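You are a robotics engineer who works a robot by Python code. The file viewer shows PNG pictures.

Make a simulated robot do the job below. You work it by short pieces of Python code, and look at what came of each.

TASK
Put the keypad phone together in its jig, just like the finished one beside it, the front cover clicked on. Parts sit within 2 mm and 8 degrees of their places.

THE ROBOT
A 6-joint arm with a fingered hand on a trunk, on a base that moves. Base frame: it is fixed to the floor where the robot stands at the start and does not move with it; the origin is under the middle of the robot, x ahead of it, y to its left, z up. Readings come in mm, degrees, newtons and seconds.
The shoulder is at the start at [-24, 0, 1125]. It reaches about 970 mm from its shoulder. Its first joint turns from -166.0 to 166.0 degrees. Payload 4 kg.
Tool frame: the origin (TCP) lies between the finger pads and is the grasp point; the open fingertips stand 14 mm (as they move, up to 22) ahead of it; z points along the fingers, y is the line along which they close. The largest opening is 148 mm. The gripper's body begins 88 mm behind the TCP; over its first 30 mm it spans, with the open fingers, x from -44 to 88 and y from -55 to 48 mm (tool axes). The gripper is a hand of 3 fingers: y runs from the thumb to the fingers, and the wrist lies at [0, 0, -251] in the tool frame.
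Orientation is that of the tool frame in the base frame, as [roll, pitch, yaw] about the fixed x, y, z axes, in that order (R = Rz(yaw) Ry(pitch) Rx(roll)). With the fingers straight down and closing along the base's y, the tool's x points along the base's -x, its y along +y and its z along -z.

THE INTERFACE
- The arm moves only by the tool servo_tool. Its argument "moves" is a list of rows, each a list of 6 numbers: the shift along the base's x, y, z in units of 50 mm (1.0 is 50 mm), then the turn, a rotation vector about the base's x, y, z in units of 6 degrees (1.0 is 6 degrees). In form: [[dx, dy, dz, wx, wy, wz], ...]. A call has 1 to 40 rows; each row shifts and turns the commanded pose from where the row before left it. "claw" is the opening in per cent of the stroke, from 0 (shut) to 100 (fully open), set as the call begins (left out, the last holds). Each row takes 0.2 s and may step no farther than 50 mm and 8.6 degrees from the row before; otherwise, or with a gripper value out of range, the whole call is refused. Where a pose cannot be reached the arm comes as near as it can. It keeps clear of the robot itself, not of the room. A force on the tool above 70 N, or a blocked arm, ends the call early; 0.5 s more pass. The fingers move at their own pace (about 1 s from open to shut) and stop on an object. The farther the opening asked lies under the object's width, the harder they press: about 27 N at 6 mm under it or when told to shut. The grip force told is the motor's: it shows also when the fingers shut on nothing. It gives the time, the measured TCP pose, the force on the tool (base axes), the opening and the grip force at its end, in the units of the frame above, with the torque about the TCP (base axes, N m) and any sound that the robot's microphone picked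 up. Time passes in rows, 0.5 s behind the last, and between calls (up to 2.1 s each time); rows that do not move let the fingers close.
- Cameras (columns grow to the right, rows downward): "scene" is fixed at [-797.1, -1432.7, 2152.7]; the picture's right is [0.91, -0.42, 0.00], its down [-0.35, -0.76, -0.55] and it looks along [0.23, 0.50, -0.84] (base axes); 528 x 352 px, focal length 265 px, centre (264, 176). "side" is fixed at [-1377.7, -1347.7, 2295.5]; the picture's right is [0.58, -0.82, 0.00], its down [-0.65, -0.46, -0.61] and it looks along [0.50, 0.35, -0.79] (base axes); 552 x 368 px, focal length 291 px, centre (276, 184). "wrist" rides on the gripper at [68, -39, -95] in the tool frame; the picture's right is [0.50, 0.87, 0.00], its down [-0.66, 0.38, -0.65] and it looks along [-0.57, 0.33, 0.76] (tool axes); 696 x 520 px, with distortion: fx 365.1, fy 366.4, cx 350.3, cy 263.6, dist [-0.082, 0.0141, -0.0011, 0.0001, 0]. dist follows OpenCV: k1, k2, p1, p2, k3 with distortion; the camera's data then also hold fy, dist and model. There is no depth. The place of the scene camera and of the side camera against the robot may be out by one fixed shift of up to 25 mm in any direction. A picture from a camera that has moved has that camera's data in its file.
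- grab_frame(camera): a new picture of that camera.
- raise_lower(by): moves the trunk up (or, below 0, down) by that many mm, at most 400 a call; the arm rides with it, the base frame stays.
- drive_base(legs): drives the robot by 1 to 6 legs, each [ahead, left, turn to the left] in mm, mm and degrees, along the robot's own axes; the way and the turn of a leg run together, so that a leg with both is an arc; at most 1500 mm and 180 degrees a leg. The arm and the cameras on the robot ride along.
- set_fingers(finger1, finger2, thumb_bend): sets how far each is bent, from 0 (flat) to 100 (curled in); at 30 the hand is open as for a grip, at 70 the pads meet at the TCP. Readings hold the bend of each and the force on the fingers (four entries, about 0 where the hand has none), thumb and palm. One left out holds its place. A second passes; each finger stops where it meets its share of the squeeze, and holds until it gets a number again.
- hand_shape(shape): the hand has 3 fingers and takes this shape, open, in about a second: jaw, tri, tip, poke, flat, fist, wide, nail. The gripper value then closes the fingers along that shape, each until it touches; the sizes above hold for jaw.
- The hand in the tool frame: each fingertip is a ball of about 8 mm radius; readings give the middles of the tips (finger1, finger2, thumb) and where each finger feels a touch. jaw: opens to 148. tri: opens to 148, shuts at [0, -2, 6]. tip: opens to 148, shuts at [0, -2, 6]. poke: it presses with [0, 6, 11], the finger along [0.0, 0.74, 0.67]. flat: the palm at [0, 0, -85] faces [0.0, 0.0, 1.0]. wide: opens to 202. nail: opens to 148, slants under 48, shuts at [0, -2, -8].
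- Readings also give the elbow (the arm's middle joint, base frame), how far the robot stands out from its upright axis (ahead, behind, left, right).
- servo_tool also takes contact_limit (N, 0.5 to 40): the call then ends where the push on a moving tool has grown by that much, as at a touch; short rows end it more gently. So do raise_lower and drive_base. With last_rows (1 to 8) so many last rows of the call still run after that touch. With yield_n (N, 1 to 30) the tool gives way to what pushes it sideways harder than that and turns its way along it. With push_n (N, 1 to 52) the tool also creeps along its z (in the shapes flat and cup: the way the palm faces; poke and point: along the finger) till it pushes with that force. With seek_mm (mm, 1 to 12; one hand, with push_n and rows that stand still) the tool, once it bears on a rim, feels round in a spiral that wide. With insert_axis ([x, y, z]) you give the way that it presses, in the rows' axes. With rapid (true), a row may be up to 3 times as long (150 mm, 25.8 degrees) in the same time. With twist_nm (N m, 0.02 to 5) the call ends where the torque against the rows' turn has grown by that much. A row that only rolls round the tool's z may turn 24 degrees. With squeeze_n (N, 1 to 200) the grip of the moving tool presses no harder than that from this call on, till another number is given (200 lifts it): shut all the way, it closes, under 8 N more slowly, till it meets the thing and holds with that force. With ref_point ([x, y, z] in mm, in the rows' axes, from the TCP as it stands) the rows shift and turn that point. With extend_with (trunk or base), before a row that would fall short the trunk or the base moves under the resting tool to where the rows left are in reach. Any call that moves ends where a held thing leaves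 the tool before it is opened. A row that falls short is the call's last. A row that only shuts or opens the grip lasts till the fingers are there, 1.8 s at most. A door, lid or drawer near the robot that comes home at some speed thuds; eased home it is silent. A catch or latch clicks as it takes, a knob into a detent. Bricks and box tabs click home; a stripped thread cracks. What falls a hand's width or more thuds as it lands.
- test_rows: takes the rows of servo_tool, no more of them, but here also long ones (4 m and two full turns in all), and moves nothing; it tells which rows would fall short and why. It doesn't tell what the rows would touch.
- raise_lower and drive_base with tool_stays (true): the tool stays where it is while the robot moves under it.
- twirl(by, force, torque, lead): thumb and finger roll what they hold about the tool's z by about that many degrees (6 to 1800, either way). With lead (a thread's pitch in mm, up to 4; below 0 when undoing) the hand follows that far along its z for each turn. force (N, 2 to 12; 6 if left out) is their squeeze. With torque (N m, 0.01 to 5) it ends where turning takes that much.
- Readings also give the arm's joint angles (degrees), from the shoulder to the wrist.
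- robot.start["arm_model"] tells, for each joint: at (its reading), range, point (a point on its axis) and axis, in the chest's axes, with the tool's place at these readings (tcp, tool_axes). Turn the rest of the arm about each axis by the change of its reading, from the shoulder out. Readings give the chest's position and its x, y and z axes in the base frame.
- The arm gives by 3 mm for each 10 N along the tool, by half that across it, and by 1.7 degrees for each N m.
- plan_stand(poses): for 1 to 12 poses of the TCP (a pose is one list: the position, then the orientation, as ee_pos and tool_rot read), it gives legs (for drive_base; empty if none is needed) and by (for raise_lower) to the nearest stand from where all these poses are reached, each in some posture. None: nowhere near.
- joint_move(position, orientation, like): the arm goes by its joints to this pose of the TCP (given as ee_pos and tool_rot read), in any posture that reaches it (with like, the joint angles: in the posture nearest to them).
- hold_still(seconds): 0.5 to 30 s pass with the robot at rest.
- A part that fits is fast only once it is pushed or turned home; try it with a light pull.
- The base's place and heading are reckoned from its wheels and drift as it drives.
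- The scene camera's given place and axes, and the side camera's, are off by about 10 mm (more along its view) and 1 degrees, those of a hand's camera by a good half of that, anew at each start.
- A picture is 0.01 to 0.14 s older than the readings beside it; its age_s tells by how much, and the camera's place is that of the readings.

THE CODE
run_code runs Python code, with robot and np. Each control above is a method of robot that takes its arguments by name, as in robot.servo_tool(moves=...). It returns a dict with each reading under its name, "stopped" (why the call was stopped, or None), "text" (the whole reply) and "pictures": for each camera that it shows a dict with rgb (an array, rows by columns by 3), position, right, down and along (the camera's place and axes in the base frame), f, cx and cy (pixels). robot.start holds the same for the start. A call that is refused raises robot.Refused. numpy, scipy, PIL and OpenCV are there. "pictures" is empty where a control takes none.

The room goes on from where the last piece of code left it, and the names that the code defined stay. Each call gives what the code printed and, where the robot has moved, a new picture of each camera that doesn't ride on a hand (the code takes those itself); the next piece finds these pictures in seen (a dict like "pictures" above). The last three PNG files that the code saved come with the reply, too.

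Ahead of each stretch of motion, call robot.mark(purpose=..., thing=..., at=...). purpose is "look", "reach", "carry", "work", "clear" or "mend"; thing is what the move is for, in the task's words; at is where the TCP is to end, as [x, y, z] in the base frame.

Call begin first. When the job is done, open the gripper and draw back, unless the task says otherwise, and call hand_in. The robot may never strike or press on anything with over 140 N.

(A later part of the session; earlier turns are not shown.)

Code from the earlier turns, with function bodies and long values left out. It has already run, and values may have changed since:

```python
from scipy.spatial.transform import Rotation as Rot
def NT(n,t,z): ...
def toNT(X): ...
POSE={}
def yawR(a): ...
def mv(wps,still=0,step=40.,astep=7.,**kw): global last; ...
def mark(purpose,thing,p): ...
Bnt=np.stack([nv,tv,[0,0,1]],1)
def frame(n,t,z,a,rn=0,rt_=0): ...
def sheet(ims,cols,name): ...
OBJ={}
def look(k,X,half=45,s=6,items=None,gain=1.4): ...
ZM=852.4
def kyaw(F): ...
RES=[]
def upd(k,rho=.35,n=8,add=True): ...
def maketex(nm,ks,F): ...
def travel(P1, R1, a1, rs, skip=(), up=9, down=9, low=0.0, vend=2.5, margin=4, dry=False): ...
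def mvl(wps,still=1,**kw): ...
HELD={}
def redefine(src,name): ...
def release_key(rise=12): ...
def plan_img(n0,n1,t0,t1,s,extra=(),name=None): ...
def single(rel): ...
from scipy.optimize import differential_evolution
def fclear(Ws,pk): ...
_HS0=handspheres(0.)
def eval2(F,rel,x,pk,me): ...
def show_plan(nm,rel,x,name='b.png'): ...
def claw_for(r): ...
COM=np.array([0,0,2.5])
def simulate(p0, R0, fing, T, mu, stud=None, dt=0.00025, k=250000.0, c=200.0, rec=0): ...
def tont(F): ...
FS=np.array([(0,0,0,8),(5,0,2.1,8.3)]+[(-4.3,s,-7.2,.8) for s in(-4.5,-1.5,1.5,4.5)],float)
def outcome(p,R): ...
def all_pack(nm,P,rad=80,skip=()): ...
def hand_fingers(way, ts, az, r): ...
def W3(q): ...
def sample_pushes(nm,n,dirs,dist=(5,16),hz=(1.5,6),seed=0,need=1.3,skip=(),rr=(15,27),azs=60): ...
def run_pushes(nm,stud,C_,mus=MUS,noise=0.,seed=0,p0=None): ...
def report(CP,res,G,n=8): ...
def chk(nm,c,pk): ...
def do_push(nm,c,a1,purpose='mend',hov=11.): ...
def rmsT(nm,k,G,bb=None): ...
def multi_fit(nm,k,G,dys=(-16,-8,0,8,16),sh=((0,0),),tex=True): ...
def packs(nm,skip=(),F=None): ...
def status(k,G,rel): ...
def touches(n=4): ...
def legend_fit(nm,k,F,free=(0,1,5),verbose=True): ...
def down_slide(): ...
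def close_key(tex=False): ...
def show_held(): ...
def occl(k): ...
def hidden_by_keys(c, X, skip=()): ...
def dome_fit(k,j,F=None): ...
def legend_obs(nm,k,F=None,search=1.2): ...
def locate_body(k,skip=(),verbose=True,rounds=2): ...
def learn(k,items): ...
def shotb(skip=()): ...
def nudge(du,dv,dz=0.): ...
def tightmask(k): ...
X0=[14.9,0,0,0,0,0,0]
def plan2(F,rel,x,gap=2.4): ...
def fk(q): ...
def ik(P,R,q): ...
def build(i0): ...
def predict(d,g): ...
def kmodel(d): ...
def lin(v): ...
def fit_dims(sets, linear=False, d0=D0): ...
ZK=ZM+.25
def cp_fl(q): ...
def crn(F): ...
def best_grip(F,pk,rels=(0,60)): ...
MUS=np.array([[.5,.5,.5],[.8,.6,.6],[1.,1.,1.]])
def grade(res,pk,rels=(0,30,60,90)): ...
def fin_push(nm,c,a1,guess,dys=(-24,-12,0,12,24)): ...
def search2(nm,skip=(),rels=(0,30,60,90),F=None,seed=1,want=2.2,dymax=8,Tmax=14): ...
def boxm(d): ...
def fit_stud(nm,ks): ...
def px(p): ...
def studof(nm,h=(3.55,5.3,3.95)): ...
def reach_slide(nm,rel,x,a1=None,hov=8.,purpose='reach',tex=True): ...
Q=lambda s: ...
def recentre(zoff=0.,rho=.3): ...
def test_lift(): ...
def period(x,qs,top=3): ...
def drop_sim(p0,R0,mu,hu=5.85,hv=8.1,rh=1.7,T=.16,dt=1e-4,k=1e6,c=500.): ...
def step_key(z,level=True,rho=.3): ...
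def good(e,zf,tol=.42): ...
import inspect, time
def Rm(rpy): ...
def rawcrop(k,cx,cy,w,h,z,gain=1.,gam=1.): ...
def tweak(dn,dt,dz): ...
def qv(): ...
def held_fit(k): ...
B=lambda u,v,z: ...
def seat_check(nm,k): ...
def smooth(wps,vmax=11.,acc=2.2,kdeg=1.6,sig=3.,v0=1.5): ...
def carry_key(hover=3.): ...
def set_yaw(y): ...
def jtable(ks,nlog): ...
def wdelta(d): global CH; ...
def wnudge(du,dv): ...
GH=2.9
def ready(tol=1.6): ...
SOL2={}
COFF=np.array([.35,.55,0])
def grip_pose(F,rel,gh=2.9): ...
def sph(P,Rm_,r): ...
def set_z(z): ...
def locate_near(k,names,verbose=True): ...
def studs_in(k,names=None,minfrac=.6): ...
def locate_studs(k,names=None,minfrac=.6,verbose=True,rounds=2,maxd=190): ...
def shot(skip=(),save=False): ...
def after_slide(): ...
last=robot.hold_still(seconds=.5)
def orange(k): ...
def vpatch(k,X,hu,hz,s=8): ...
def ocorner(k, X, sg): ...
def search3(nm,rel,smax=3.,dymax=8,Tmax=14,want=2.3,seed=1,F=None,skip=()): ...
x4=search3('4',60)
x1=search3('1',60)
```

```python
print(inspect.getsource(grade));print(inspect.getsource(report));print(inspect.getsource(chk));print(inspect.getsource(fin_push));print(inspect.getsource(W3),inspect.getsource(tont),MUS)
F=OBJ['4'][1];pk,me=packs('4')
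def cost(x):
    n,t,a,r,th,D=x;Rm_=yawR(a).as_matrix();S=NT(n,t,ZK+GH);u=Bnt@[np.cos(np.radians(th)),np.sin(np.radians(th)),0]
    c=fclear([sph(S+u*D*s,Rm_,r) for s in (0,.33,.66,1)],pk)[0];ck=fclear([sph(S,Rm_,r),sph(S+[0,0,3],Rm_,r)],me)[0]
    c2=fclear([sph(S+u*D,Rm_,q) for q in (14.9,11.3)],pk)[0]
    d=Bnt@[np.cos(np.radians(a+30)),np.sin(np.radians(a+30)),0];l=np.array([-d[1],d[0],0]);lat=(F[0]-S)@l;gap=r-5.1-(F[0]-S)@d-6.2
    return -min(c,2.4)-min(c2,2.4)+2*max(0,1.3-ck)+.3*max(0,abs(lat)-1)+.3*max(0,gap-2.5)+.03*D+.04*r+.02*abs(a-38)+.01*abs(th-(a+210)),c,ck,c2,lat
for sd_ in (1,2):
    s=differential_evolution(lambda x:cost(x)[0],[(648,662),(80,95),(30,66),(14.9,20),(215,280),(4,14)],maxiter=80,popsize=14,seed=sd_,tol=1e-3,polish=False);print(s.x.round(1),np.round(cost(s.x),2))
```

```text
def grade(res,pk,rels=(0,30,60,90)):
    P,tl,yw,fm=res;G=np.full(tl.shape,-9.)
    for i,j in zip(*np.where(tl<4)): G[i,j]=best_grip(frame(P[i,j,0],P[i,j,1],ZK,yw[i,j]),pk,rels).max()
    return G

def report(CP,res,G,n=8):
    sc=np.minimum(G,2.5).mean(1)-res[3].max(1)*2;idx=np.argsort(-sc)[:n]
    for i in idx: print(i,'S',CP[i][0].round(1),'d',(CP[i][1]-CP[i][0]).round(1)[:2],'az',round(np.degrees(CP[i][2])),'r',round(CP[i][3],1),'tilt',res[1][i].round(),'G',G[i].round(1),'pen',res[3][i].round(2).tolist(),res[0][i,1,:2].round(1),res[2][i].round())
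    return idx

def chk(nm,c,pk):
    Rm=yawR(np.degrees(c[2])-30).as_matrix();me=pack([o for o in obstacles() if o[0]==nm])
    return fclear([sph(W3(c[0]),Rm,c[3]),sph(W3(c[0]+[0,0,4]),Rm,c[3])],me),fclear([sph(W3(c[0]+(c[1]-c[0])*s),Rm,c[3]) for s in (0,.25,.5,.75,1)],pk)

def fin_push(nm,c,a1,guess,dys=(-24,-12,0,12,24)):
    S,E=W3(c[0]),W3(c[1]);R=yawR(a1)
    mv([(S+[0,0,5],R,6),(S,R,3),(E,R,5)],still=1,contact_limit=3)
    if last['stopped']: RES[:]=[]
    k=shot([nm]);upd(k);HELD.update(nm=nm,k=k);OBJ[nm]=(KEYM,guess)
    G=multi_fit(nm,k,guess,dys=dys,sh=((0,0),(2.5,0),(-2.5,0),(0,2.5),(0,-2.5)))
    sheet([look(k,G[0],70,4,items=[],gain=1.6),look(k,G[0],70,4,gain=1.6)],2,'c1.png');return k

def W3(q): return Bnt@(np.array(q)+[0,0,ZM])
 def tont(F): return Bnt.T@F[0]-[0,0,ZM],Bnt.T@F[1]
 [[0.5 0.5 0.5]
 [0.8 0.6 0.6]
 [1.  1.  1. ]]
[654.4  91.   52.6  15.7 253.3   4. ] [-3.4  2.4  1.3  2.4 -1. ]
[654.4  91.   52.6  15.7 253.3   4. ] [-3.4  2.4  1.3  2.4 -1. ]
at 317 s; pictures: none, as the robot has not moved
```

```python
CP=[]
for th in (245,255):
  for D in (6,9,12):
    S=np.array([654.4,91.,GH+.25]);u=np.array([np.cos(np.radians(th)),np.sin(np.radians(th)),0]);CP.append((S,S+u*D,np.radians(52.6+30),15.7))
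res=run_pushes('4','p14',CP);Gd=grade(res,pk,rels=(60,))
for i,c in enumerate(CP): print((c[1]-c[0]).round(1),chk('4',c,pk)[1],res[0][i,:,:2].round(1).tolist(),res[2][i].round(),res[1][i].round(),Gd[i].round(1),c[1].round(1))
```

```text
[-2.5 -5.4  0. ] (np.float64(1.9709578308951343), 'p15') [[654.8, 88.6], [654.8, 88.6], [654.8, 88.6], [654.8, 88.6]] [-14. -14. -14. -14.] [0. 0. 0. 0.] [-0.8 -0.8 -0.8 -0.8] [651.9  85.6   3.2]
[-3.8 -8.2  0. ] (np.float64(0.0954983137643115), 'p15') [[654.2, 86.1], [654.2, 86.1], [654.3, 86.2], [654.3, 86.1]] [-8. -8. -7. -7.] [0. 0. 0. 0.] [0.6 0.6 0.7 0.7] [650.6  82.8   3.2]
[ -5.1 -10.9   0. ] (np.float64(-1.02847862897337), 'p15') [[653.7, 83.6], [653.7, 83.7], [653.8, 83.8], [653.8, 83.7]] [-2. -1.  0. -0.] [0. 0. 0. 0.] [1.9 1.9 1.8 1.8] [649.3  80.1   3.2]
[-1.6 -5.8  0. ] (np.float64(1.9975734680767818), 'p15') [[655.2, 88.2], [655.2, 88.3], [655.2, 88.3], [655.3, 88.2]] [-16. -16. -16. -16.] [0. 0. 0. 0.] [-1.6 -1.6 -1.6 -1.6] [652.8  85.2   3.2]
[-2.3 -8.7  0. ] (np.float64(0.1438620636952006), 'p15') [[655.0, 85.5], [655.0, 85.5], [655.1, 85.6], [655.1, 85.5]] [-11. -11. -11. -11.] [0. 0. 0. 0.] [-0.8 -0.8 -0.7 -0.7] [652.1  82.3   3.2]
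[ -3.1 -11.6   0. ] (np.float64(-1.3211019994777686), 'p15') [[654.7, 82.7], [654.7, 82.8], [654.9, 82.8], [654.9, 82.8]] [-7. -7. -5. -5.] [0. 0. 0. 0.] [-0.1 -0.1 -0.  -0. ] [651.3  79.4   3.2]
at 317 s; pictures: none, as the robot has not moved
```

```python
def hand_fingers2(way,rs,ts,az):
    dirs=[];base=[]
    for j in range(3):
        a=az+j*2*np.pi/3;o=np.stack([np.cos(a),np.sin(a),0*a],1);l=np.stack([-np.sin(a),np.cos(a),0*a],1)
        base.append(FS[None,:,:1]*o[:,None]+FS[None,:,1:2]*l[:,None]+(FS[None,:,2:3]+8)*np.array([0,0,1.]));dirs.append(np.repeat(o[:,None],len(FS),1))
    base=np.concatenate(base,1);dirs=np.concatenate(dirs,1);rad=np.tile(FS[:,3],3)
    def f(t):
        j=int(np.clip(np.searchsorted(ts,t,'right')-1,0,len(ts)-2));s=np.clip((t-ts[j])/(ts[j+1]-ts[j]),0,1)
        return (way[:,j]*(1-s)+way[:,j+1]*s)[:,None]+base+dirs*(rs[:,j]*(1-s)+rs[:,j+1]*s)[:,None,None],rad
    return f
def sim_grip(nm,stud,cands,nrep=6,noise=.55,rend=11.35,seed=0):
    # cands: (S,E,a,r0), finger-centre coords on the mat
    rng=np.random.default_rng(seed);p,R=tont(OBJ[nm][1]);N=len(cands)*nrep
    S=np.repeat([c[0] for c in cands],nrep,0);E=np.repeat([c[1] for c in cands],nrep,0);e=rng.normal(0,noise,(N,3))*[1,1,.3];S=S+e;E=E+e*.5+rng.normal(0,noise*.8,(N,3))*[1,1,.3]
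    a=np.repeat([c[2] for c in cands],nrep);r0=np.repeat([c[3] for c in cands],nrep)
    way=np.stack([S,S,E,E,E],1);rs=np.stack([r0,r0,r0,r0*0+rend,r0*0+rend],1);ts=np.array([0,.03,.3,.65,.7])
    o=simulate(np.tile(p,(N,1)),np.tile(R,(N,1,1)),hand_fingers2(way,rs,ts,np.radians(a+30)),.7,MUS[np.arange(N)%3],studof(stud) if stud else None)
    tl,yw=outcome(*o[:2]);off=np.linalg.norm((o[0]-E)[:,:2],axis=1);dy=(a-yw+30)%60-30
    return off.reshape(-1,nrep),dy.reshape(-1,nrep),tl.reshape(-1,nrep),o[2].reshape(-1,nrep)
def hclear(S,E,a,r0,pk,me):
    R_=yawR(a).as_matrix();o=R_@COFF;S=W3(S)-o;E=W3(E)-o
    return fclear([sph(S+(E-S)*s,R_,r0) for s in (0,.33,.66)]+[sph(E,R_,r) for r in np.linspace(r0,11.3,3)],pk)[0],fclear([sph(S,R_,r0),sph(S+[0,0,3],R_,r0)],me)[0]
rng=np.random.default_rng(0);cands=[];t0=time.time();tr=0
while len(cands)<60 and time.time()-t0<40:
    tr+=1;a=rng.uniform(34,60);r0=rng.uniform(14.9,19.5);S=np.array([rng.uniform(650,657),rng.uniform(83,93),3.15]);th=np.radians(rng.uniform(200,290));D=rng.uniform(0,8);E=S+D*np.array([np.cos(th),np.sin(th),0])
    c,ck=hclear(S,E,a,r0,pk,me)
    if c>1.7 and ck>1.1: cands.append((S,E,a,r0,c,ck))
print(tr,len(cands));off,dy,tl,fm=sim_grip('4','p14',cands)
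ok=(off<.9)&(np.abs(dy)<4)&(tl<4);idx=np.argsort(-ok.mean(1)+.01*np.abs(dy).mean(1))[:10]
for i in idx: c=cands[i];print(i,c[0][:2].round(1),(c[1]-c[0])[:2].round(1),round(c[2]),round(c[3],1),'clear',round(c[4],1),round(c[5],1),'off',off[i].round(1),'dy',dy[i].round(),'tl',tl[i].round(),'pen',fm[i].max().round(2))
```

```text
1746 60
47 [650.3  88.8] [ 1.4 -4.3] 57 18.7 clear 2.2 2.3 off [4.8 5.1 5.1 5.4 5.9 7. ] dy [-1. -2.  5. -7.  7. -5.] tl [2. 3. 2. 2. 3. 2.] pen 1.86
51 [653.6  89.8] [-0.9 -2.6] 49 19.3 clear 1.7 3.3 off [1.9 2.  2.4 1.5 1.3 1.5] dy [12. 10.  8.  9.  7.  6.] tl [1. 1. 1. 1. 0. 1.] pen 1.18
28 [655.5  89.7] [-4.1 -5.6] 57 17.1 clear 2.0 1.6 off [1.3 2.  2.2 1.7 1.9 2.4] dy [ 8. 10.  8. 10.  8.  7.] tl [0. 1. 1. 1. 1. 1.] pen 1.02
23 [653.6  89. ] [-0.9 -0.5] 51 17.5 clear 1.7 1.2 off [1.6 1.8 1.9 1.8 2.  2. ] dy [10. 10. 10. 13. 12. 10.] tl [0. 1. 1. 1. 1. 1.] pen 0.89
12 [654.6  89.8] [-2.5 -3.6] 54 17.0 clear 2.0 1.4 off [1.9 1.2 2.6 1.8 1.9 2.7] dy [13.  7.  9. 12. 10. 15.] tl [1. 1. 1. 1. 1. 1.] pen 1.08
6 [655.9  91.2] [-2.7 -5.2] 54 19.3 clear 1.9 3.3 off [1.7 2.1 2.  1.5 2.1 2.1] dy [11. 12. 10. 10. 13. 10.] tl [1. 1. 1. 1. 1. 1.] pen 1.03
58 [654.   89.1] [-0.5 -2.1] 54 18.7 clear 1.8 2.2 off [1.8 1.5 1.4 1.9 1.8 2.3] dy [12. 11. 11. 13. 11. 12.] tl [1. 1. 0. 1. 1. 1.] pen 0.99
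48 [653.3  90.9] [-0.6 -3. ] 51 15.9 clear 2.2 1.3 off [1.8 1.8 2.  2.1 2.1 1.9] dy [12. 10. 10. 14. 13. 11.] tl [1. 1. 1. 1. 1. 1.] pen 0.89
16 [653.2  91.6] [ 0.3 -1.7] 52 17.2 clear 1.7 3.0 off [1.6 2.1 1.6 1.5 1.6 1.9] dy [13. 14. 12. 10. 11. 12.] tl [1. 1. 1. 1. 1. 1.] pen 0.87
1 [656.  90.] [-4.2 -4.5] 58 17.1 clear 1.9 1.9 off [1.9 1.8 2.1 2.2 2.1 2.2] dy [13.  9. 10. 16. 12. 12.] tl [1. 1. 1. 1. 1. 1.] pen 1.0
at 317 s; pictures: none, as the robot has not moved
```

```python
t0=time.time()
CP,pk=sample_pushes('4',260,(170,300),dist=(4,14),hz=(2,3.6),seed=3,need=1.8,rr=(14.9,26),azs=50)
res=run_pushes('4','p14',CP,mus=MUS[[0,2]]);Gd=grade(res,pk,rels=(0,60));idx=report(CP,res,Gd,10);print(time.time()-t0)
```

```text
tries 60000 199
197 S [639.9  85.8   3.5] d [ -4. -13.] az 415 r 25.7 tilt [0. 0.] G [0.9 0.6] pen [0.05, 0.07] [654.1  80.7] [-2. -3.]
62 S [638.5  88.2   3.5] d [-3.8 -6.2] az 405 r 25.8 tilt [0. 0.] G [0.7 0.6] pen [0.03, 0.05] [653.6  86.8] [-11. -11.]
2 S [637.9  87.8   2.8] d [ -2.9 -11.2] az 410 r 24.7 tilt [0. 0.] G [0.3 0.1] pen [0.05, 0.06] [655.2  82.3] [-1. -2.]
53 S [637.8  88.6   3.3] d [-2.7 -6.6] az 409 r 25.2 tilt [0. 0.] G [-0.2 -0.2] pen [0.03, 0.05] [654.8  87.1] [-10. -11.]
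72 S [637.8  88.6   3.3] d [ -3.1 -10.7] az 410 r 24.1 tilt [0. 0.] G [-0.5 -0.4] pen [0.04, 0.04] [654.9  84.5] [-10.  -9.]
89 S [638.5  87.6   2.1] d [-2.5 -9.8] az 413 r 25.4 tilt [0. 0.] G [-0.5 -0.5] pen [0.04, 0.05] [655.3  84.2] [-6. -7.]
58 S [638.5  87.9   2.8] d [-2.5 -6.7] az 409 r 25.3 tilt [0. 0.] G [-0.5 -0.6] pen [0.03, 0.05] [654.7  86.5] [-12. -12.]
196 S [654.6  91.6   3. ] d [-3.2 -5.7] az 443 r 15.9 tilt [0. 0.] G [-0.6 -0.6] pen [0.03, 0.04] [654.7  89. ] [-14. -14.]
138 S [637.4  83.4   3.4] d [ 1.8 -9.4] az 420 r 19.6 tilt [0. 0.] G [-0.  -0.3] pen [0.24, 0.26] [658.3  87. ] [7. 6.]
155 S [639.7  87.1   2.7] d [-2.4 -9.5] az 416 r 25.0 tilt [0. 0.] G [-0.6 -0.7] pen [0.04, 0.05] [655.2  84.6] [-8. -9.]
177.66072726249695
at 317 s; pictures: none, as the robot has not moved
```

```python
for yw in (-22,-10,0):
  for rel in (60,0):
    print('yaw',yw,'rel',rel,'t=',list(range(92,72,-3)))
    for n in (656,653,650,647): print('  n',n,[round(float(best_grip(frame(n,t,ZK,yw),pk,(rel,))[0]),1) for t in range(92,72,-3)])
print(_HS0.round(1))
```

```text
yaw -22 rel 60 t= [92, 89, 86, 83, 80, 77, 74]
  n 656 [-2.6, -3.3, -3.7, -4.1, -4.3, -4.2, -4.7]
  n 653 [-1.6, -0.9, -1.4, -1.9, -2.5, -3.0, -4.6]
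  n 650 [-2.4, -0.7, -0.1, -1.1, -2.2, -3.0, -3.5]
  n 647 [-3.7, -1.9, 0.2, -1.0, -1.5, -2.2, -1.9]
yaw -22 rel 0 t= [92, 89, 86, 83, 80, 77, 74]
  n 656 [-4.8, -4.7, -3.7, -1.3, 0.8, 1.0, 1.5]
  n 653 [-4.8, -4.7, -3.5, -1.1, 0.8, 0.7, 0.9]
  n 650 [-4.8, -4.7, -3.1, -0.9, -0.7, -0.4, -0.1]
  n 647 [-4.4, -4.3, -2.6, -2.0, -1.7, -1.3, -1.1]
yaw -10 rel 60 t= [92, 89, 86, 83, 80, 77, 74]
  n 656 [-0.3, -0.8, -1.3, -1.8, -2.2, -2.5, -4.2]
  n 653 [0.3, 1.9, 1.4, 0.3, -1.3, -2.7, -3.9]
  n 650 [0.1, 2.3, 1.7, -0.1, -1.1, -2.5, -3.5]
  n 647 [-1.5, 0.9, 1.2, 0.1, -1.0, -2.3, -3.0]
yaw -10 rel 0 t= [92, 89, 86, 83, 80, 77, 74]
  n 656 [-4.8, -4.8, -4.8, -3.7, -1.4, 0.6, 0.7]
  n 653 [-4.8, -4.8, -4.7, -3.4, -1.4, -0.4, -0.1]
  n 650 [-4.8, -4.8, -4.6, -3.0, -1.5, -1.2, -1.0]
  n 647 [-3.7, -4.0, -4.0, -2.9, -2.7, -2.4, -1.0]
yaw 0 rel 60 t= [92, 89, 86, 83, 80, 77, 74]
  n 656 [-1.8, 0.8, 0.4, -0.1, -0.3, -0.5, -3.0]
  n 653 [-1.4, 1.3, 2.9, 1.4, 0.6, -1.4, -2.7]
  n 650 [-0.6, 2.0, 2.8, 1.3, 0.1, -1.2, -2.7]
  n 647 [0.8, 3.3, 3.3, 1.4, -0.3, -1.2, -2.7]
yaw 0 rel 0 t= [92, 89, 86, 83, 80, 77, 74]
  n 656 [-4.8, -4.8, -4.8, -4.7, -3.2, -1.0, -1.0]
  n 653 [-4.8, -4.8, -4.8, -4.5, -2.9, -1.7, 0.5]
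  n 650 [-4.5, -4.6, -4.7, -4.3, -2.8, -1.4, 0.1]
  n 647 [-3.9, -3.5, -3.4, -3.2, -2.7, -1.2, 0.1]
[[  0.    0.   -8.    8. ]
 [  4.3   2.5 -10.1   8.3]
 [  8.7   5.  -12.2   8.7]
 [ 13.4   7.7 -14.5   9.3]
 [ 18.6  10.7 -17.   10. ]
 [ 24.2  14.  -26.   10.5]
 [ 30.3  17.5 -35.   11. ]
 [ 36.4  21.  -44.   12. ]
 [ -1.5  -6.   -0.6   0.7]
 [ -3.7  -2.1  -0.6   0.7]
 [ -6.    1.7  -0.6   0.7]
 [ -0.    0.   -8.    8. ]
 [ -4.3   2.5 -10.1   8.3]
 [ -8.7   5.  -12.2   8.7]
 [-13.4   7.7 -14.5   9.3]
 [-18.6  10.7 -17.   10. ]
 [-24.2  14.  -26.   10.5]
 [-30.3  17.5 -35.   11. ]
 [-36.4  21.  -44.   12. ]
 [  6.    1.7  -0.6   0.7]
 [  3.7  -2.1  -0.6   0.7]
 [  1.5  -6.   -0.6   0.7]
 [ -0.   -0.   -8.    8. ]
 [ -0.   -5.  -10.1   8.3]
 [ -0.  -10.  -12.2   8.7]
 [ -0.  -15.5 -14.5   9.3]
 [ -0.  -21.5 -17.   10. ]
 [ -0.  -28.  -26.   10.5]
 [ -0.  -35.  -35.   11. ]
 [ -0.  -42.  -44.   12. ]
 [ -4.5   4.3  -0.6   0.7]
 [  0.    4.3  -0.6   0.7]
 [  4.5   4.3  -0.6   0.7]]
at 317 s; pictures: none, as the robot has not moved
```

```python
def tol_grip(F,rel,pk,ret=False,rs=(14.9,13,11.3)):
    best=(-9,);i,d=single(rel);d=F[1]@d;l=np.array([-d[1],d[0],0])
    for dy in (-3.5,0,3.5):
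        P,R=grip_pose(F,rel,GH);R=(Rot.from_euler('z',dy,degrees=True)*R).as_matrix()
        for ac in (-.7,0,.7):
            for al in (-1,0,1.1,2.2):
                c=fclear([sph(P+l*ac-d*al,R,r) for r in rs],pk)[0]-.02*abs(dy)-.1*abs(ac)
                if c>best[0]: best=(c,dy,ac,al)
    return best if ret else best[0]
CP=[]
for a_,n0 in ((52.6,654.4),(56,654.2),(49,654.6)):
 for th in (228,238,248):
  for D in (6,7.5,9):
    S=np.array([n0,91.,GH+.25]);u=np.array([np.cos(np.radians(th)),np.sin(np.radians(th)),0]);CP.append((S,S+u*D,np.radians(a_+30),15.7))
res=run_pushes('4','p14',CP,mus=MUS[[0,2]]);pk,me=packs('4')
for i,c in enumerate(CP):
    a_=np.degrees(c[2])-30;R_=yawR(a_).as_matrix();o=R_@COFF
    cl=fclear([sph(W3(c[0]+(c[1]-c[0])*s)-o,R_,c[3]) for s in (0,.33,.66,1)],pk);ck=fclear([sph(W3(c[0])-o,R_,c[3])],me)[0]
    print(round(a_),(c[1]-c[0])[:2].round(1),round(cl[0],1),cl[1],round(ck,1),res[0][i,:,:2].round(1).tolist(),res[2][i].round(),[round(tol_grip(frame(*res[0][i,j,:2],ZK,res[2][i,j]),60,pk),1) for j in (0,1)])
```

```text
53 [-4.  -4.5] 1.9 p14 1.4 [[654.2, 89.5], [654.3, 89.6]] [-13. -12.] [np.float64(1.5), np.float64(1.6)]
53 [-5.  -5.6] 1.6 p15 1.4 [[653.7, 88.6], [653.8, 88.6]] [-9. -8.] [np.float64(2.5), np.float64(2.6)]
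53 [-6.  -6.7] 0.8 p15 1.4 [[653.1, 87.7], [653.3, 87.8]] [-5. -3.] [np.float64(3.2), np.float64(3.1)]
53 [-3.2 -5.1] 1.9 p14 1.4 [[654.5, 88.9], [654.6, 89.0]] [-14. -13.] [np.float64(1.1), np.float64(1.1)]
53 [-4.  -6.4] 1.2 p15 1.4 [[654.1, 87.8], [654.2, 87.8]] [-10.  -9.] [np.float64(1.8), np.float64(1.9)]
53 [-4.8 -7.6] 0.3 p15 1.4 [[653.7, 86.7], [653.9, 86.8]] [-6. -5.] [np.float64(2.7), np.float64(2.8)]
53 [-2.2 -5.6] 1.9 p14 1.4 [[654.9, 88.5], [654.9, 88.5]] [-15. -15.] [np.float64(0.4), np.float64(0.4)]
53 [-2.8 -7. ] 1.1 p15 1.4 [[654.7, 87.2], [654.7, 87.2]] [-12. -11.] [np.float64(0.9), np.float64(0.9)]
53 [-3.4 -8.3] 0.2 p15 1.4 [[654.5, 85.9], [654.5, 86.0]] [-9. -8.] [np.float64(1.4), np.float64(1.5)]
56 [-4.  -4.5] 1.6 p14 1.2 [[654.5, 89.7], [654.3, 89.7]] [-15. -13.] [np.float64(0.9), np.float64(1.4)]
56 [-5.  -5.6] 1.6 p14 1.2 [[654.1, 88.7], [653.8, 88.8]] [-12.  -9.] [np.float64(1.6), np.float64(2.4)]
56 [-6.  -6.7] 1.6 p14 1.2 [[653.8, 87.8], [653.3, 87.9]] [-10.  -4.] [np.float64(2.2), np.float64(3.2)]
56 [-3.2 -5.1] 1.6 p14 1.2 [[654.5, 88.9], [654.6, 89.0]] [-14. -13.] [np.float64(1.0), np.float64(1.1)]
56 [-4.  -6.4] 1.6 p14 1.2 [[654.1, 87.8], [654.2, 87.9]] [-10. -10.] [np.float64(1.7), np.float64(1.8)]
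56 [-4.8 -7.6] 1.1 p15 1.2 [[653.7, 86.7], [653.9, 86.8]] [-7. -5.] [np.float64(2.6), np.float64(2.7)]
56 [-2.2 -5.6] 1.6 p14 1.2 [[654.9, 88.4], [654.9, 88.5]] [-15. -15.] [np.float64(0.4), np.float64(0.5)]
56 [-2.8 -7. ] 1.6 p14 1.2 [[654.7, 87.1], [654.7, 87.2]] [-12. -11.] [np.float64(0.9), np.float64(0.9)]
56 [-3.4 -8.3] 1.0 p15 1.2 [[654.5, 85.9], [654.5, 85.9]] [-9. -8.] [np.float64(1.4), np.float64(1.5)]
49 [-4.  -4.5] 0.8 p14 1.6 [[654.3, 89.5], [654.3, 89.6]] [-13. -12.] [np.float64(1.5), np.float64(1.6)]
49 [-5.  -5.6] 0.8 p15 1.6 [[653.7, 88.6], [653.8, 88.6]] [-9. -8.] [np.float64(2.5), np.float64(2.6)]
49 [-6.  -6.7] 0.2 p15 1.6 [[653.1, 87.6], [653.3, 87.7]] [-5. -4.] [np.float64(3.2), np.float64(3.2)]
49 [-3.2 -5.1] 0.8 p14 1.6 [[654.5, 89.0], [654.6, 89.0]] [-14. -14.] [np.float64(1.0), np.float64(1.0)]
49 [-4.  -6.4] 0.3 p15 1.6 [[654.1, 87.8], [654.2, 87.8]] [-11. -10.] [np.float64(1.7), np.float64(1.8)]
49 [-4.8 -7.6] -0.4 p15 1.6 [[653.7, 86.6], [653.8, 86.7]] [-7. -6.] [np.float64(2.6), np.float64(2.7)]
49 [-2.2 -5.6] 0.8 p14 1.6 [[654.9, 88.6], [654.9, 88.6]] [-16. -15.] [np.float64(0.3), np.float64(0.3)]
49 [-2.8 -7. ] 0.2 p15 1.6 [[654.6, 87.2], [654.7, 87.3]] [-13. -13.] [np.float64(0.8), np.float64(0.8)]
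49 [-3.4 -8.3] -0.5 p15 1.6 [[654.3, 85.9], [654.4, 85.9]] [-11. -10.] [np.float64(1.2), np.float64(1.2)]
at 317 s; pictures: none, as the robot has not moved
```

```python
a4=54.5;R4=yawR(a4);rel4=lambda F:F
S4=np.array([654.3,91.0,GH+.25]);E4=S4+[-5.4,-6.,0];F4_0=OBJ['4'][1]
o4=R4.apply(COFF);mark('reach','4 key',W3(E4)-o4)
mvl(travel(W3(S4)-o4+[0,0,9.5],R4,a4,16.2,up=0,down=4,vend=3,margin=4),claw=claw_for(15.7),squeeze_n=200)
k=shot(['4']);upd(k);HELD.update(nm='4',rel=60,k=k,tex=True)
F=multi_fit('4',k,OBJ['4'][1],dys=(0,),tex=False,sh=((0,0),(0,1),(0,-1),(1,0),(-1,0)))
print('hand off',toNT(W3(S4)-o4+[0,0,9.5]-POSE[k][0]).round(1),'r',np.linalg.norm(np.array(last['fingertips'])[:,:2],axis=1).round(1))
sheet([look(k,F[0],110,3,items=[],gain=1.5),look(k,F[0],110,3,gain=1.5)],2,'c1.png')
```

```text
t 322.5  ee [654.6  91.  865.1] F [-0.4, -0.2, 0.1] gap 15.2 ff [0.0, 0.0, 0.1] tips [[14.4, 7.2, -8.1], [-13.0, 6.2, -8.2], [0.0, -15.7, -8.0]] touch None j6 -148.5 
stud loc s143 [656.12, 91.5, 864.96] prior [654.97, 90.92, 865.5] sd [0.07, 0.07, 0.12] [('p02', [-0.5, 0.3]), ('p03', [0.3, -0.2]), ('p05', [-0.1, 0.1]), ('p15', [0.2, -0.3]), ('p22', [0.2, -0.2]), ('p25', [-0.2, 0.3])]
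resid [ 0.92  0.66 -0.47]
[(5.61, [655.61, 92.36, 852.65, -21.71]), (5.61, [655.61, 92.36, 852.65, -21.71]), (5.61, [655.61, 92.36, 852.65, -21.71]), (5.61, [655.61, 92.36, 852.65, -21.71])]
hand off [-1.2 -0.5  0.1] r [16.1 14.4 15.7]
at 322 s; pictures: scene, side, c1.png
```

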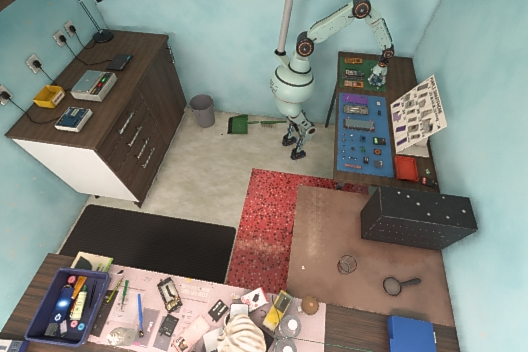

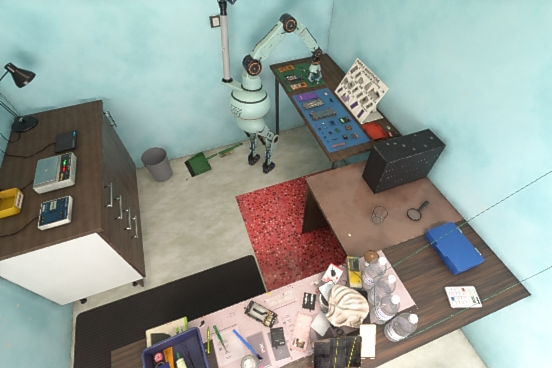

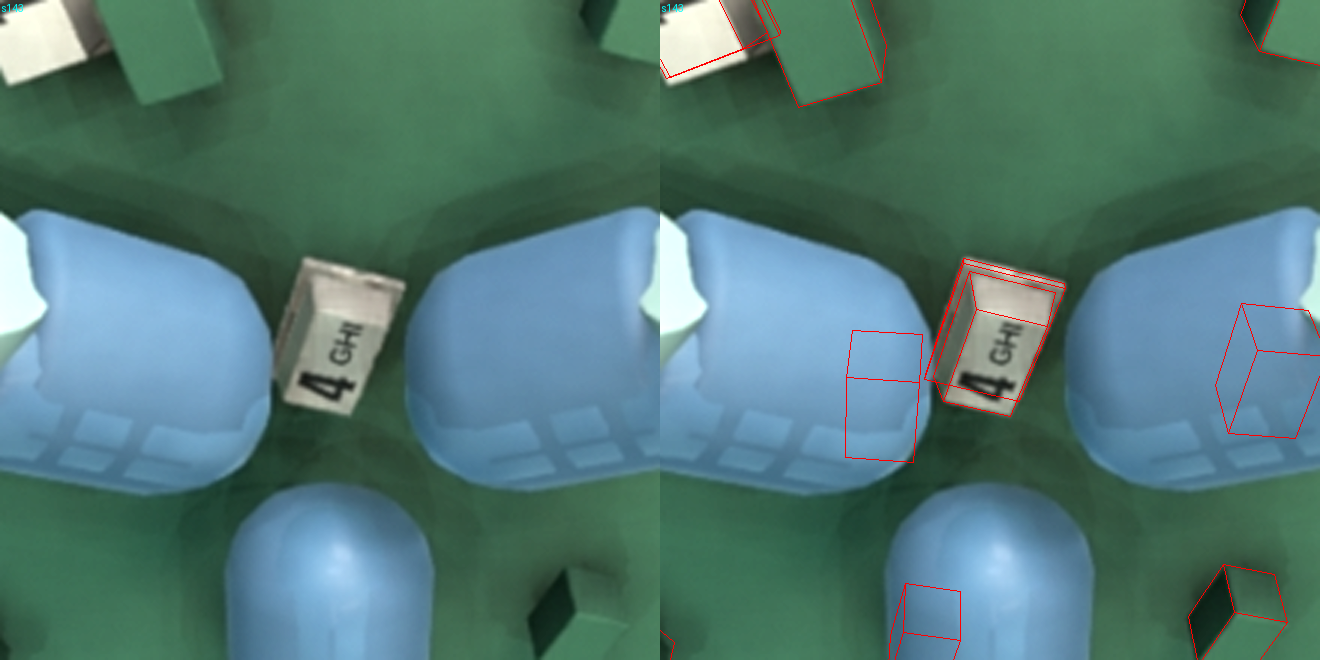

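```python
maketex('4',[k],F);pk,me=packs('4');S4=np.array([654.1,91.4,GH+.25]);E4=S4+[-5.2,-6.2,0];Rm4=R4.as_matrix()
print(fclear([sph(W3(S4+(E4-S4)*s)-o4,Rm4,15.5) for s in (0,.33,.66,1)],pk),fclear([sph(W3(S4)-o4,Rm4,15.5)],me))
mv([(W3(S4)-o4+[0,0,4.5],R4,5),(W3(S4)-o4,R4,2.5),(W3(E4)-o4,R4,2.8)],still=1,contact_limit=2.5)
if last['stopped']: RES[:]=[]
k=shot(['4']);upd(k);HELD['k']=k
G=multi_fit('4',k,frame(653.6,88.6,ZK,-8),dys=(-7,0,7),sh=((0,0),(1,0),(-1,0),(0,1),(0,-1)));status(k,G,60);print(tol_grip(G,60,pk,True))
```

```text
(np.float64(1.5199630533752426), 'p14') (np.float64(1.0300846986247016), '4')
t 324.4  ee [648.5  83.6 855.9] F [-0.2, 0.4, -0.4] gap 15.2 ff [0.0, 0.0, 0.0] tips [[14.4, 7.2, -8.1], [-13.0, 6.2, -8.2], [0.0, -15.7, -8.0]] touch None j6 -149.4 
stud loc s144 [649.99, 85.18, 854.66] prior [649.49, 84.43, 855.45] sd [0.07, 0.08, 0.1] [('p02', [-0.1, -0.1]), ('p03', [0.2, -0.3]), ('p04', [0.2, -0.6]), ('p05', [-0.0, 1.0]), ('p12', [-0.0, 0.4]), ('p14', [0.3, -1.9]), ('p15', [-0.4, 0.9]), ('p22', [-0.1, 0.5]), ('p25', [-0.0, -0.5])]
resid [ 0.64  0.22 -0.82]
[(4.39, [655.63, 87.86, 852.65, -17.52]), (4.39, [655.63, 87.86, 852.65, -17.51]), (4.39, [655.63, 87.86, 852.65, -17.51]), (4.39, [655.63, 87.86, 852.65, -17.62])]
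tips in key frame [[-15.9, -15.7, 10.1], [-6.3, 10.0, 10.3], [10.4, -9.2, 9.9]] height 2.01 rel 71.8 hand tilt [-0.3  0.3]
closing clearance (np.float64(1.5732162559309195), 'p15') centre off (key frame) [5.2 4.3 0.9]
(np.float64(-0.8797560449110428), 3.5, 0.7, 2.2)
at 325 s; pictures: scene, side, c1.png
```

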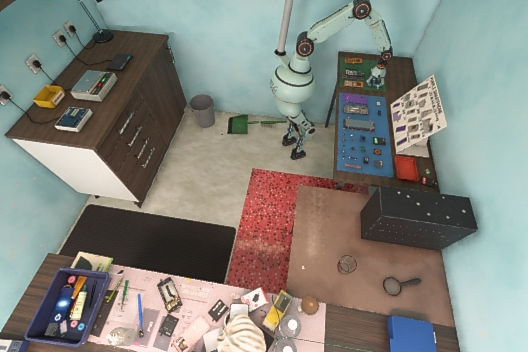

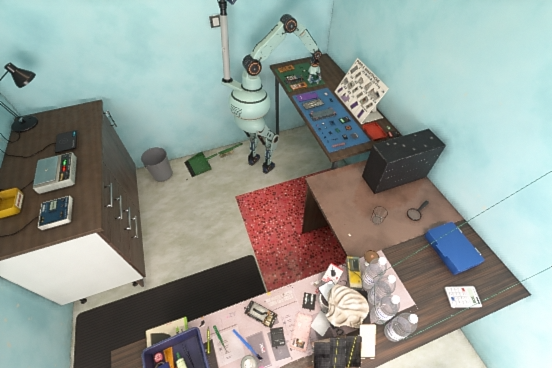

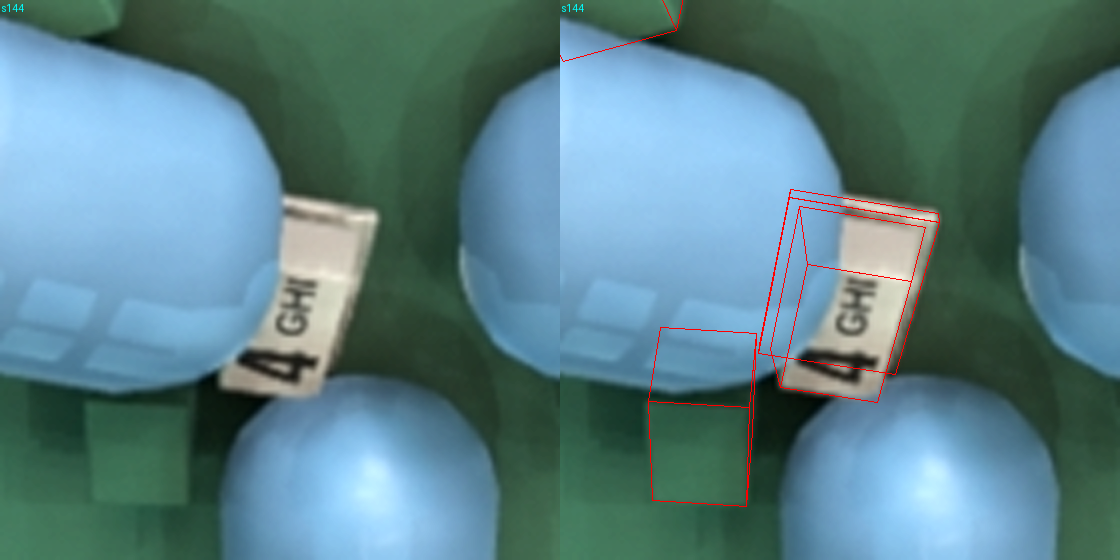

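```python
src=inspect.getsource(simulate)
src=src.replace("cc,rad=fing(it*dt);vc=(cc-cprev)/dt;cprev=cc;q=(cc-o[:,None])@R;nf=0","""cc,rad=fing(it*dt);vc=(cc-cprev)/dt;cprev=cc;q=(cc-o[:,None])@R;nf=0
        bi=np.where((rad[:-1]<1)&(rad[1:]<1))[0];A_=q[:,bi];B_=q[:,bi+1]-A_;L2=(B_*B_).sum(2)
        if it==0: sb=np.full(A_.shape[:2],.5)
        for _ in range(2):
            x_=A_+sb[...,None]*B_;e_=cp_cap(x_)-x_;sb=np.clip(sb+1.5*(e_*B_).sum(2)/L2,0,1)
        keep=np.where(rad>1)[0];ends=np.array([j for j in np.where(rad<1)[0] if j%6 in(2,5)])
        q=np.concatenate([q[:,keep],q[:,ends],A_+sb[...,None]*B_],1);vc=np.concatenate([vc[:,keep],vc[:,ends],vc[:,bi]],1);rad=np.r_[rad[keep],rad[ends],rad[bi]]""")
redefine(src,'simulate')
Fs=frame(655.61,92.36,ZK,-21.7);Ecur=Bnt.T@(POSE['s144'][0]+POSE['s144'][1]@COFF)-[0,0,ZM]
CP=[(np.array([654.4,91.6,2.6]),Ecur,np.radians(54.3+30),15.4)]
mus=np.array([[m1,.5,m2] for m1 in (.5,1.) for m2 in (.05,.2,.35,.5,.8)])
res=run_pushes('4','p14',CP,mus=mus,p0=tont(Fs));print(Ecur.round(1))
for m,p_,y in zip(mus,res[0][0],res[2][0]): print(m,p_[:2].round(1),y.round(1))
```

```text
[649.3  85.2   2.3]
[0.5 0.5 0.1] [655.7  87.9] -17.8
[0.5 0.5 0.2] [654.4  87.5] -11.4
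[0.5 0.5 0.3] [653.4  87.5] -8.8
[0.5 0.5 0.5] [653.   87.4] -10.7
[0.5 0.5 0.8] [652.7  87.5] -11.4
[1.  0.5 0.1] [655.7  87.9] -17.6
[1.  0.5 0.2] [654.9  87.8] -18.2
[1.  0.5 0.3] [652.9  87.5] -12.7
[1.  0.5 0.5] [652.6  87.5] -10.9
[1.  0.5 0.8] [652.6  87.5] -10.2
at 325 s; pictures: none, as the robot has not moved
```

```python
MUS=np.array([[.6,.4,.08],[1.,.5,.15],[.8,.5,.25]])
pk,me=packs('4');rng=np.random.default_rng(1);cands=[];t0=time.time();tr=0
while len(cands)<70 and time.time()-t0<60:
    tr+=1;a=rng.uniform(40,76);r0=rng.uniform(14.9,19);S=np.array([rng.uniform(648,657),rng.uniform(82,92),3.15]);th=rng.uniform(0,2*np.pi);D=rng.uniform(0,5);E=S+D*np.array([np.cos(th),np.sin(th),0])
    c,ck=hclear(S,E,a,r0,pk,me)
    if c>1.4 and ck>.8: cands.append((S,E,a,r0,c,ck))
print(tr,len(cands));off,dy,tl,fm=sim_grip('4','p14',cands,nrep=4,noise=.4)
ok=(off<.9)&(np.abs(dy)<4)&(tl<4);idx=np.argsort(-ok.mean(1)+.01*np.abs(dy).mean(1))[:12]
for i in idx: c=cands[i];print(i,c[0][:2].round(1),(c[1]-c[0])[:2].round(1),round(c[2]),round(c[3],1),'clear',round(c[4],1),round(c[5],1),'off',off[i].round(1),'dy',dy[i].round(),'tl',tl[i].round(),'pen',fm[i].max().round(2))
```

```text
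1136 70
51 [655.3  86.7] [-0.8  0.3] 59 18.5 clear 1.7 3.3 off [1.  1.5 1.1 1.1] dy [13. 17. 14. 14.] tl [0. 1. 0. 1.] pen 0.45
65 [654.1  86.2] [-0.1  0.8] 57 15.8 clear 1.8 0.8 off [1.2 0.9 1.6 1.4] dy [14. 11. 19. 16.] tl [0. 1. 1. 0.] pen 0.61
49 [654.4  88.9] [-1.1 -1.1] 53 15.2 clear 1.4 2.3 off [1.9 1.7 1.1 1.9] dy [15. 20. 13. 14.] tl [2. 0. 1. 2.] pen 0.75
53 [651.6  87.8] [2.5 0. ] 56 17.1 clear 1.7 2.1 off [1.3 1.4 1.3 1.5] dy [15. 16. 16. 17.] tl [1. 1. 1. 1.] pen 0.44
10 [653.8  87.6] [ 0.7 -0.7] 57 18.2 clear 1.5 3.3 off [1.5 1.4 1.2 1.4] dy [17. 16. 14. 16.] tl [1. 0. 1. 1.] pen 0.46
17 [652.7  87.6] [0.4 1.6] 49 17.5 clear 1.5 2.9 off [1.2 1.4 1.7 1.3] dy [15. 16. 18. 16.] tl [1. 1. 0. 0.] pen 0.47
27 [651.8  86.9] [ 2.8 -0.9] 62 15.0 clear 2.0 1.0 off [1.  1.2 1.3 1.7] dy [13. 17. 17. 19.] tl [0. 0. 0. 1.] pen 0.4
66 [649.4  91.6] [-3.2 -3.5] 61 18.5 clear 1.4 0.8 off [4.4 4.8 5.5 4.5] dy [-12. -22. -20. -12.] tl [0. 1. 0. 0.] pen 0.8
8 [651.4  88.2] [-0.2  0. ] 46 16.9 clear 1.5 1.1 off [2.  1.8 1.8 1.7] dy [15. 20. 14. 21.] tl [1. 1. 1. 1.] pen 0.81
21 [656.5  87. ] [-1.2  0.4] 66 15.7 clear 1.5 1.4 off [1.2 0.1 1.2 1.4] dy [15. 20. 19. 17.] tl [0. 1. 0. 0.] pen 0.8
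44 [654.5  86.6] [0.1 1.2] 61 15.7 clear 1.9 1.0 off [1.5 1.5 1.2 1.4] dy [18. 18. 17. 17.] tl [0. 0. 0. 0.] pen 0.64
57 [652.3  86.3] [ 3.1 -1.4] 65 15.6 clear 1.5 1.0 off [1.7 0.3 1.3 1.3] dy [20. 20. 17. 14.] tl [0. 1. 0. 1.] pen 0.8
at 325 s; pictures: none, as the robot has not moved
```

```python
t0=time.time();rng=np.random.default_rng(2);CP=[];tr=0
while len(CP)<150 and time.time()-t0<60:
    tr+=1;a=rng.uniform(30,76);r0=rng.uniform(14.9,19);S=np.array([rng.uniform(646,660),rng.uniform(80,94),3.0]);th=np.radians(rng.uniform(120,300));D=rng.uniform(3,9);E=S+D*np.array([np.cos(th),np.sin(th),0])
    R_=yawR(a).as_matrix();o=R_@COFF
    if fclear([sph(W3(S)-o,R_,r0)],me)[0]<.9 or fclear([sph(W3(E)-o,R_,r0)],me)[0]>-1.5: continue
    if fclear([sph(W3(S+(E-S)*s)-o,R_,r0) for s in (0,.33,.66,1)],pk)[0]>1.2: CP.append((S,E,np.radians(a+30),r0))
print(tr,len(CP));res=run_pushes('4','p14',CP,mus=MUS[[0,1]])
Gd=grade(res,pk,rels=(60,));idx=np.argsort(-Gd.min(1))[:10]
for i in idx:
    c=CP[i];a_=np.degrees(c[2])-30;R_=yawR(a_).as_matrix();o=R_@COFF;cl=fclear([sph(W3(c[0]+(c[1]-c[0])*s)-o,R_,c[3]) for s in (0,.33,.66,1)],pk)
    print(i,round(a_),c[0][:2].round(1),(c[1]-c[0])[:2].round(1),round(c[3],1),round(cl[0],1),cl[1],res[0][i,:,:2].round(1).tolist(),res[2][i].round(),[round(float(tol_grip(frame(*res[0][i,j,:2],ZK,res[2][i,j]),60,pk)),1) for j in (0,1)])
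print(time.time()-t0)
```

```text
31472 150
89 62 [649.4  88.4] [-5.2  3.8] 18.7 1.5 p14 [[652.7, 89.1], [652.9, 89.2]] [-25. -22.] [0.4, 0.7]
94 65 [652.5  88.4] [-5.3  1. ] 15.5 1.9 p14 [[653.2, 88.7], [653.3, 88.6]] [-23. -23.] [0.2, 0.2]
116 61 [651.6  88.7] [-4.6  2.5] 16.4 1.7 p14 [[653.2, 88.9], [653.4, 88.9]] [-23. -23.] [0.2, 0.2]
113 63 [650.8  87.7] [-7.4  3.4] 18.4 2.1 p05 [[652.3, 89.3], [652.4, 89.4]] [-27. -24.] [-0.1, 0.5]
109 66 [651.1  89.1] [-4.8  0.7] 17.0 1.6 p14 [[653.5, 88.5], [653.6, 88.4]] [-22. -22.] [0.1, 0.0]
86 63 [651.4  87.9] [-3.9  2.5] 16.3 1.7 p14 [[653.8, 88.6], [654.1, 88.6]] [-22. -21.] [-0.1, 0.0]
137 66 [651.5  86.8] [-5.8  1.5] 15.5 1.6 p05 [[652.6, 89.1], [652.6, 89.0]] [-27. -26.] [-0.1, 0.3]
31 62 [653.7  89.6] [-8.3  1.6] 18.2 2.1 p14 [[653.4, 88.6], [653.5, 88.5]] [-23. -23.] [0.0, -0.0]
8 60 [649.3  85.1] [-5.2  7.3] 18.9 1.2 p05 [[652.7, 89.1], [652.9, 89.3]] [-27. -23.] [0.0, 0.6]
104 61 [654.4  87.8] [-8.4  2. ] 16.3 3.0 p04 [[652.9, 88.9], [653.0, 88.8]] [-26. -25.] [-0.0, 0.2]
64.86227560043335
at 325 s; pictures: none, as the robot has not moved
```

```python
F=OBJ['4'][1];p0_,R0_=tont(F);cands=[];lab=[]
for dy_ in (0,3,6,9,12):
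  for ac in (-1.5,-.7,0,.7,1.5):
    for al in (0,2.5):
      S=p0_+R0_@[ac,-al,0];S[2]=3.15;a=kyaw(F)+60+dy_;cands.append((S,S,a,14.9+al));lab.append((dy_,ac,al))
off,dy,tl,fm=sim_grip('4',None,cands,nrep=2,noise=0.01,rend=11.0)
for l_,c,d_,o_,f_ in zip(lab,cands,dy,off,fm):
    if l_[2]==0: print(l_[:2],'dy',d_.round(),'pen',f_.round(2),'clear',round(hclear(*c,pk,me)[0],1),end=' | ')
    else: print('along 2.5: dy',d_.round(),'clear',round(hclear(*c,pk,me)[0],1))
```

```text
(0, -1.5) dy [5. 5.] pen [0.7 0.8] clear -1.1 | along 2.5: dy [4. 5.] clear -1.1
(0, -0.7) dy [2. 2.] pen [0.8 0.8] clear -1.8 | along 2.5: dy [3. 1.] clear -1.8
(0, 0) dy [-0.  0.] pen [0.7 0.7] clear -2.3 | along 2.5: dy [-0.  0.] clear -2.3
(0, 0.7) dy [-3. -2.] pen [0.7 0.8] clear -2.9 | along 2.5: dy [-2. -3.] clear -2.9
(0, 1.5) dy [-5. -5.] pen [0.8 0.8] clear -3.5 | along 2.5: dy [-5. -4.] clear -3.5
(3, -1.5) dy [7. 7.] pen [0.8 0.7] clear -0.4 | along 2.5: dy [5. 6.] clear -0.3
(3, -0.7) dy [5. 4.] pen [0.7 0.8] clear -1.1 | along 2.5: dy [4. 5.] clear -1.0
(3, 0) dy [2. 2.] pen [0.7 0.7] clear -1.7 | along 2.5: dy [2. 2.] clear -1.6
(3, 0.7) dy [-0. -1.] pen [0.7 0.7] clear -2.3 | along 2.5: dy [ 0. -0.] clear -2.2
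(3, 1.5) dy [-3. -2.] pen [0.7 0.8] clear -2.9 | along 2.5: dy [-3. -3.] clear -2.8
(6, -1.5) dy [9. 9.] pen [0.8 0.8] clear 0.3 | along 2.5: dy [11.  7.] clear 0.6
(6, -0.7) dy [6. 6.] pen [0.8 0.7] clear -0.4 | along 2.5: dy [6. 6.] clear -0.2
(6, 0) dy [4. 5.] pen [0.7 0.7] clear -1.0 | along 2.5: dy [5. 4.] clear -0.8
(6, 0.7) dy [3. 2.] pen [0.8 0.7] clear -1.6 | along 2.5: dy [2. 2.] clear -1.4
(6, 1.5) dy [-0. -1.] pen [0.7 0.7] clear -2.3 | along 2.5: dy [-1. -1.] clear -2.1
(9, -1.5) dy [13. 13.] pen [0.8 0.7] clear 0.9 | along 2.5: dy [10. 12.] clear 1.2
(9, -0.7) dy [9. 9.] pen [0.7 0.7] clear 0.2 | along 2.5: dy [8. 8.] clear 0.5
(9, 0) dy [6. 6.] pen [0.7 0.7] clear -0.4 | along 2.5: dy [7. 7.] clear -0.2
(9, 0.7) dy [3. 5.] pen [0.7 0.8] clear -1.1 | along 2.5: dy [4. 3.] clear -0.8
(9, 1.5) dy [2. 2.] pen [0.8 0.7] clear -1.7 | along 2.5: dy [0. 1.] clear -1.5
(12, -1.5) dy [15. 15.] pen [0.7 0.8] clear 1.5 | along 2.5: dy [12. 16.] clear 1.8
(12, -0.7) dy [12. 12.] pen [0.8 0.8] clear 0.7 | along 2.5: dy [13. 11.] clear 1.0
(12, 0) dy [10. 10.] pen [0.8 0.8] clear 0.1 | along 2.5: dy [ 7. 11.] clear 0.4
(12, 0.7) dy [6. 5.] pen [0.7 0.7] clear -0.5 | along 2.5: dy [6. 7.] clear -0.3
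(12, 1.5) dy [3. 4.] pen [0.7 0.8] clear -1.2 | along 2.5: dy [3. 1.] clear -1.0
at 325 s; pictures: none, as the robot has not moved
```

```python
t0=time.time();rng=np.random.default_rng(5);CP=[];tr=0;c0=p0_+R0_@COM
while len(CP)<330 and time.time()-t0<110:
    tr+=1;az=np.radians(rng.choice([rng.uniform(-25,25),rng.uniform(50,100)]));r0=rng.uniform(14.9,27);o_=np.array([np.cos(az),np.sin(az),0]);l_=np.array([-o_[1],o_[0],0])
    th=az+np.pi+np.radians(rng.uniform(-50,50));u=np.array([np.cos(th),np.sin(th),0]);D=rng.uniform(4,13);R_=yawR(np.degrees(az)-30).as_matrix();o=R_@COFF
    b=np.r_[c0[:2],rng.uniform(2.4,3.6)]+l_*rng.uniform(-8,8)-o_*r0
    ext=np.abs(R0_.T@o_)[:2]@[4,6.3];S=b+o_*(ext+5.1+1.4);E=S+u*D
    if fclear([sph(W3(S+(E-S)*s)-o,R_,r0) for s in (0,.33,.66,1)],pk)[0]<1.3: continue
    if fclear([sph(W3(S)-o,R_,r0)],me)[0]>.9: CP.append((S,E,az,r0))
print(tr,len(CP));res=run_pushes('4','p14',CP,mus=MUS[[0,1]])
Gd=grade(res,pk,rels=(0,60));idx=np.argsort(-Gd.min(1))[:12]
for i in idx:
    c=CP[i];a_=np.degrees(c[2])-30;R_=yawR(a_).as_matrix();o=R_@COFF;cl=fclear([sph(W3(c[0]+(c[1]-c[0])*s)-o,R_,c[3]) for s in (0,.33,.66,1)],pk)
    print(i,round(a_),c[0].round(1),(c[1]-c[0])[:2].round(1),round(c[3],1),round(cl[0],1),cl[1],res[0][i,:,:2].round(1).tolist(),res[2][i].round(),[[round(float(tol_grip(frame(*res[0][i,j,:2],ZK,res[2][i,j]),rel,pk)),1) for j in (0,1)] for rel in (60,0)])
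print(time.time()-t0)
```

```text
128852 15
11 -54 [646.3  90.2   3.4] [-5.2  1.5] 20.7 1.9 p14 [[652.4, 89.2], [652.6, 89.0]] [-25. -24.] [[0.4, 0.4], [-3.8, -3.8]]
6 -53 [646.   91.    3.6] [-6.7 -0.8] 21.2 1.7 p14 [[651.9, 88.7], [651.9, 88.4]] [-27. -23.] [[0.1, 0.6], [-2.9, -3.4]]
14 -54 [651.3  88.6   3.6] [-4.8  1.6] 15.5 1.4 p14 [[652.8, 88.9], [652.9, 88.7]] [-24. -24.] [[0.4, 0.3], [-3.8, -3.7]]
10 -53 [646.   89.8   3.6] [-6.9 -0.1] 20.7 2.2 p04 [[651.5, 88.9], [651.5, 88.6]] [-27. -23.] [[0.1, 0.6], [-3.0, -3.5]]
12 -54 [645.6  89.8   3.6] [-6.3  1.9] 21.2 2.5 p14 [[651.5, 89.6], [651.5, 89.3]] [-27. -24.] [[0.0, 0.5], [-3.6, -3.9]]
9 -54 [650.4  86.9   3.6] [-5.3  0.8] 15.6 2.1 p05 [[652.8, 88.7], [652.8, 88.6]] [-27. -25.] [[-0.2, 0.2], [-3.1, -3.4]]
7 -53 [645.4  90.3   3.6] [-4.7 -0.6] 21.5 2.4 p14 [[653.5, 88.2], [653.6, 88.0]] [-25. -23.] [[-0.4, -0.2], [-3.3, -3.4]]
5 -54 [646.9  91.3   3.5] [-4.1  0.2] 20.6 1.3 p14 [[653.7, 88.2], [653.9, 88.1]] [-23. -23.] [[-0.1, -0.4], [-3.7, -3.6]]
1 -54 [647.8  89.9   3.6] [-5.5 -1.6] 19.1 2.1 p14 [[653.4, 88.2], [653.4, 87.9]] [-26. -24.] [[-0.5, -0.2], [-3.1, -3.2]]
8 -54 [649.9  89.7   3.2] [-7.8  0. ] 17.2 1.5 p14 [[650.5, 89.1], [650.6, 88.8]] [-30. -27.] [[-0.4, 0.2], [-2.4, -2.9]]
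0 -53 [645.   91.    3.5] [-10.   -0.7] 22.1 1.5 p03 [[649.1, 89.8], [648.8, 89.0]] [-28. -23.] [[-0.7, 0.5], [-3.2, -3.6]]
2 -55 [650.3  89.1   3.4] [-7.3  1.5] 16.7 2.0 p14 [[650.6, 89.5], [650.7, 89.4]] [-29. -27.] [[-0.5, 0.1], [-3.0, -3.3]]
117.78130507469177
at 325 s; pictures: none, as the robot has not moved
```

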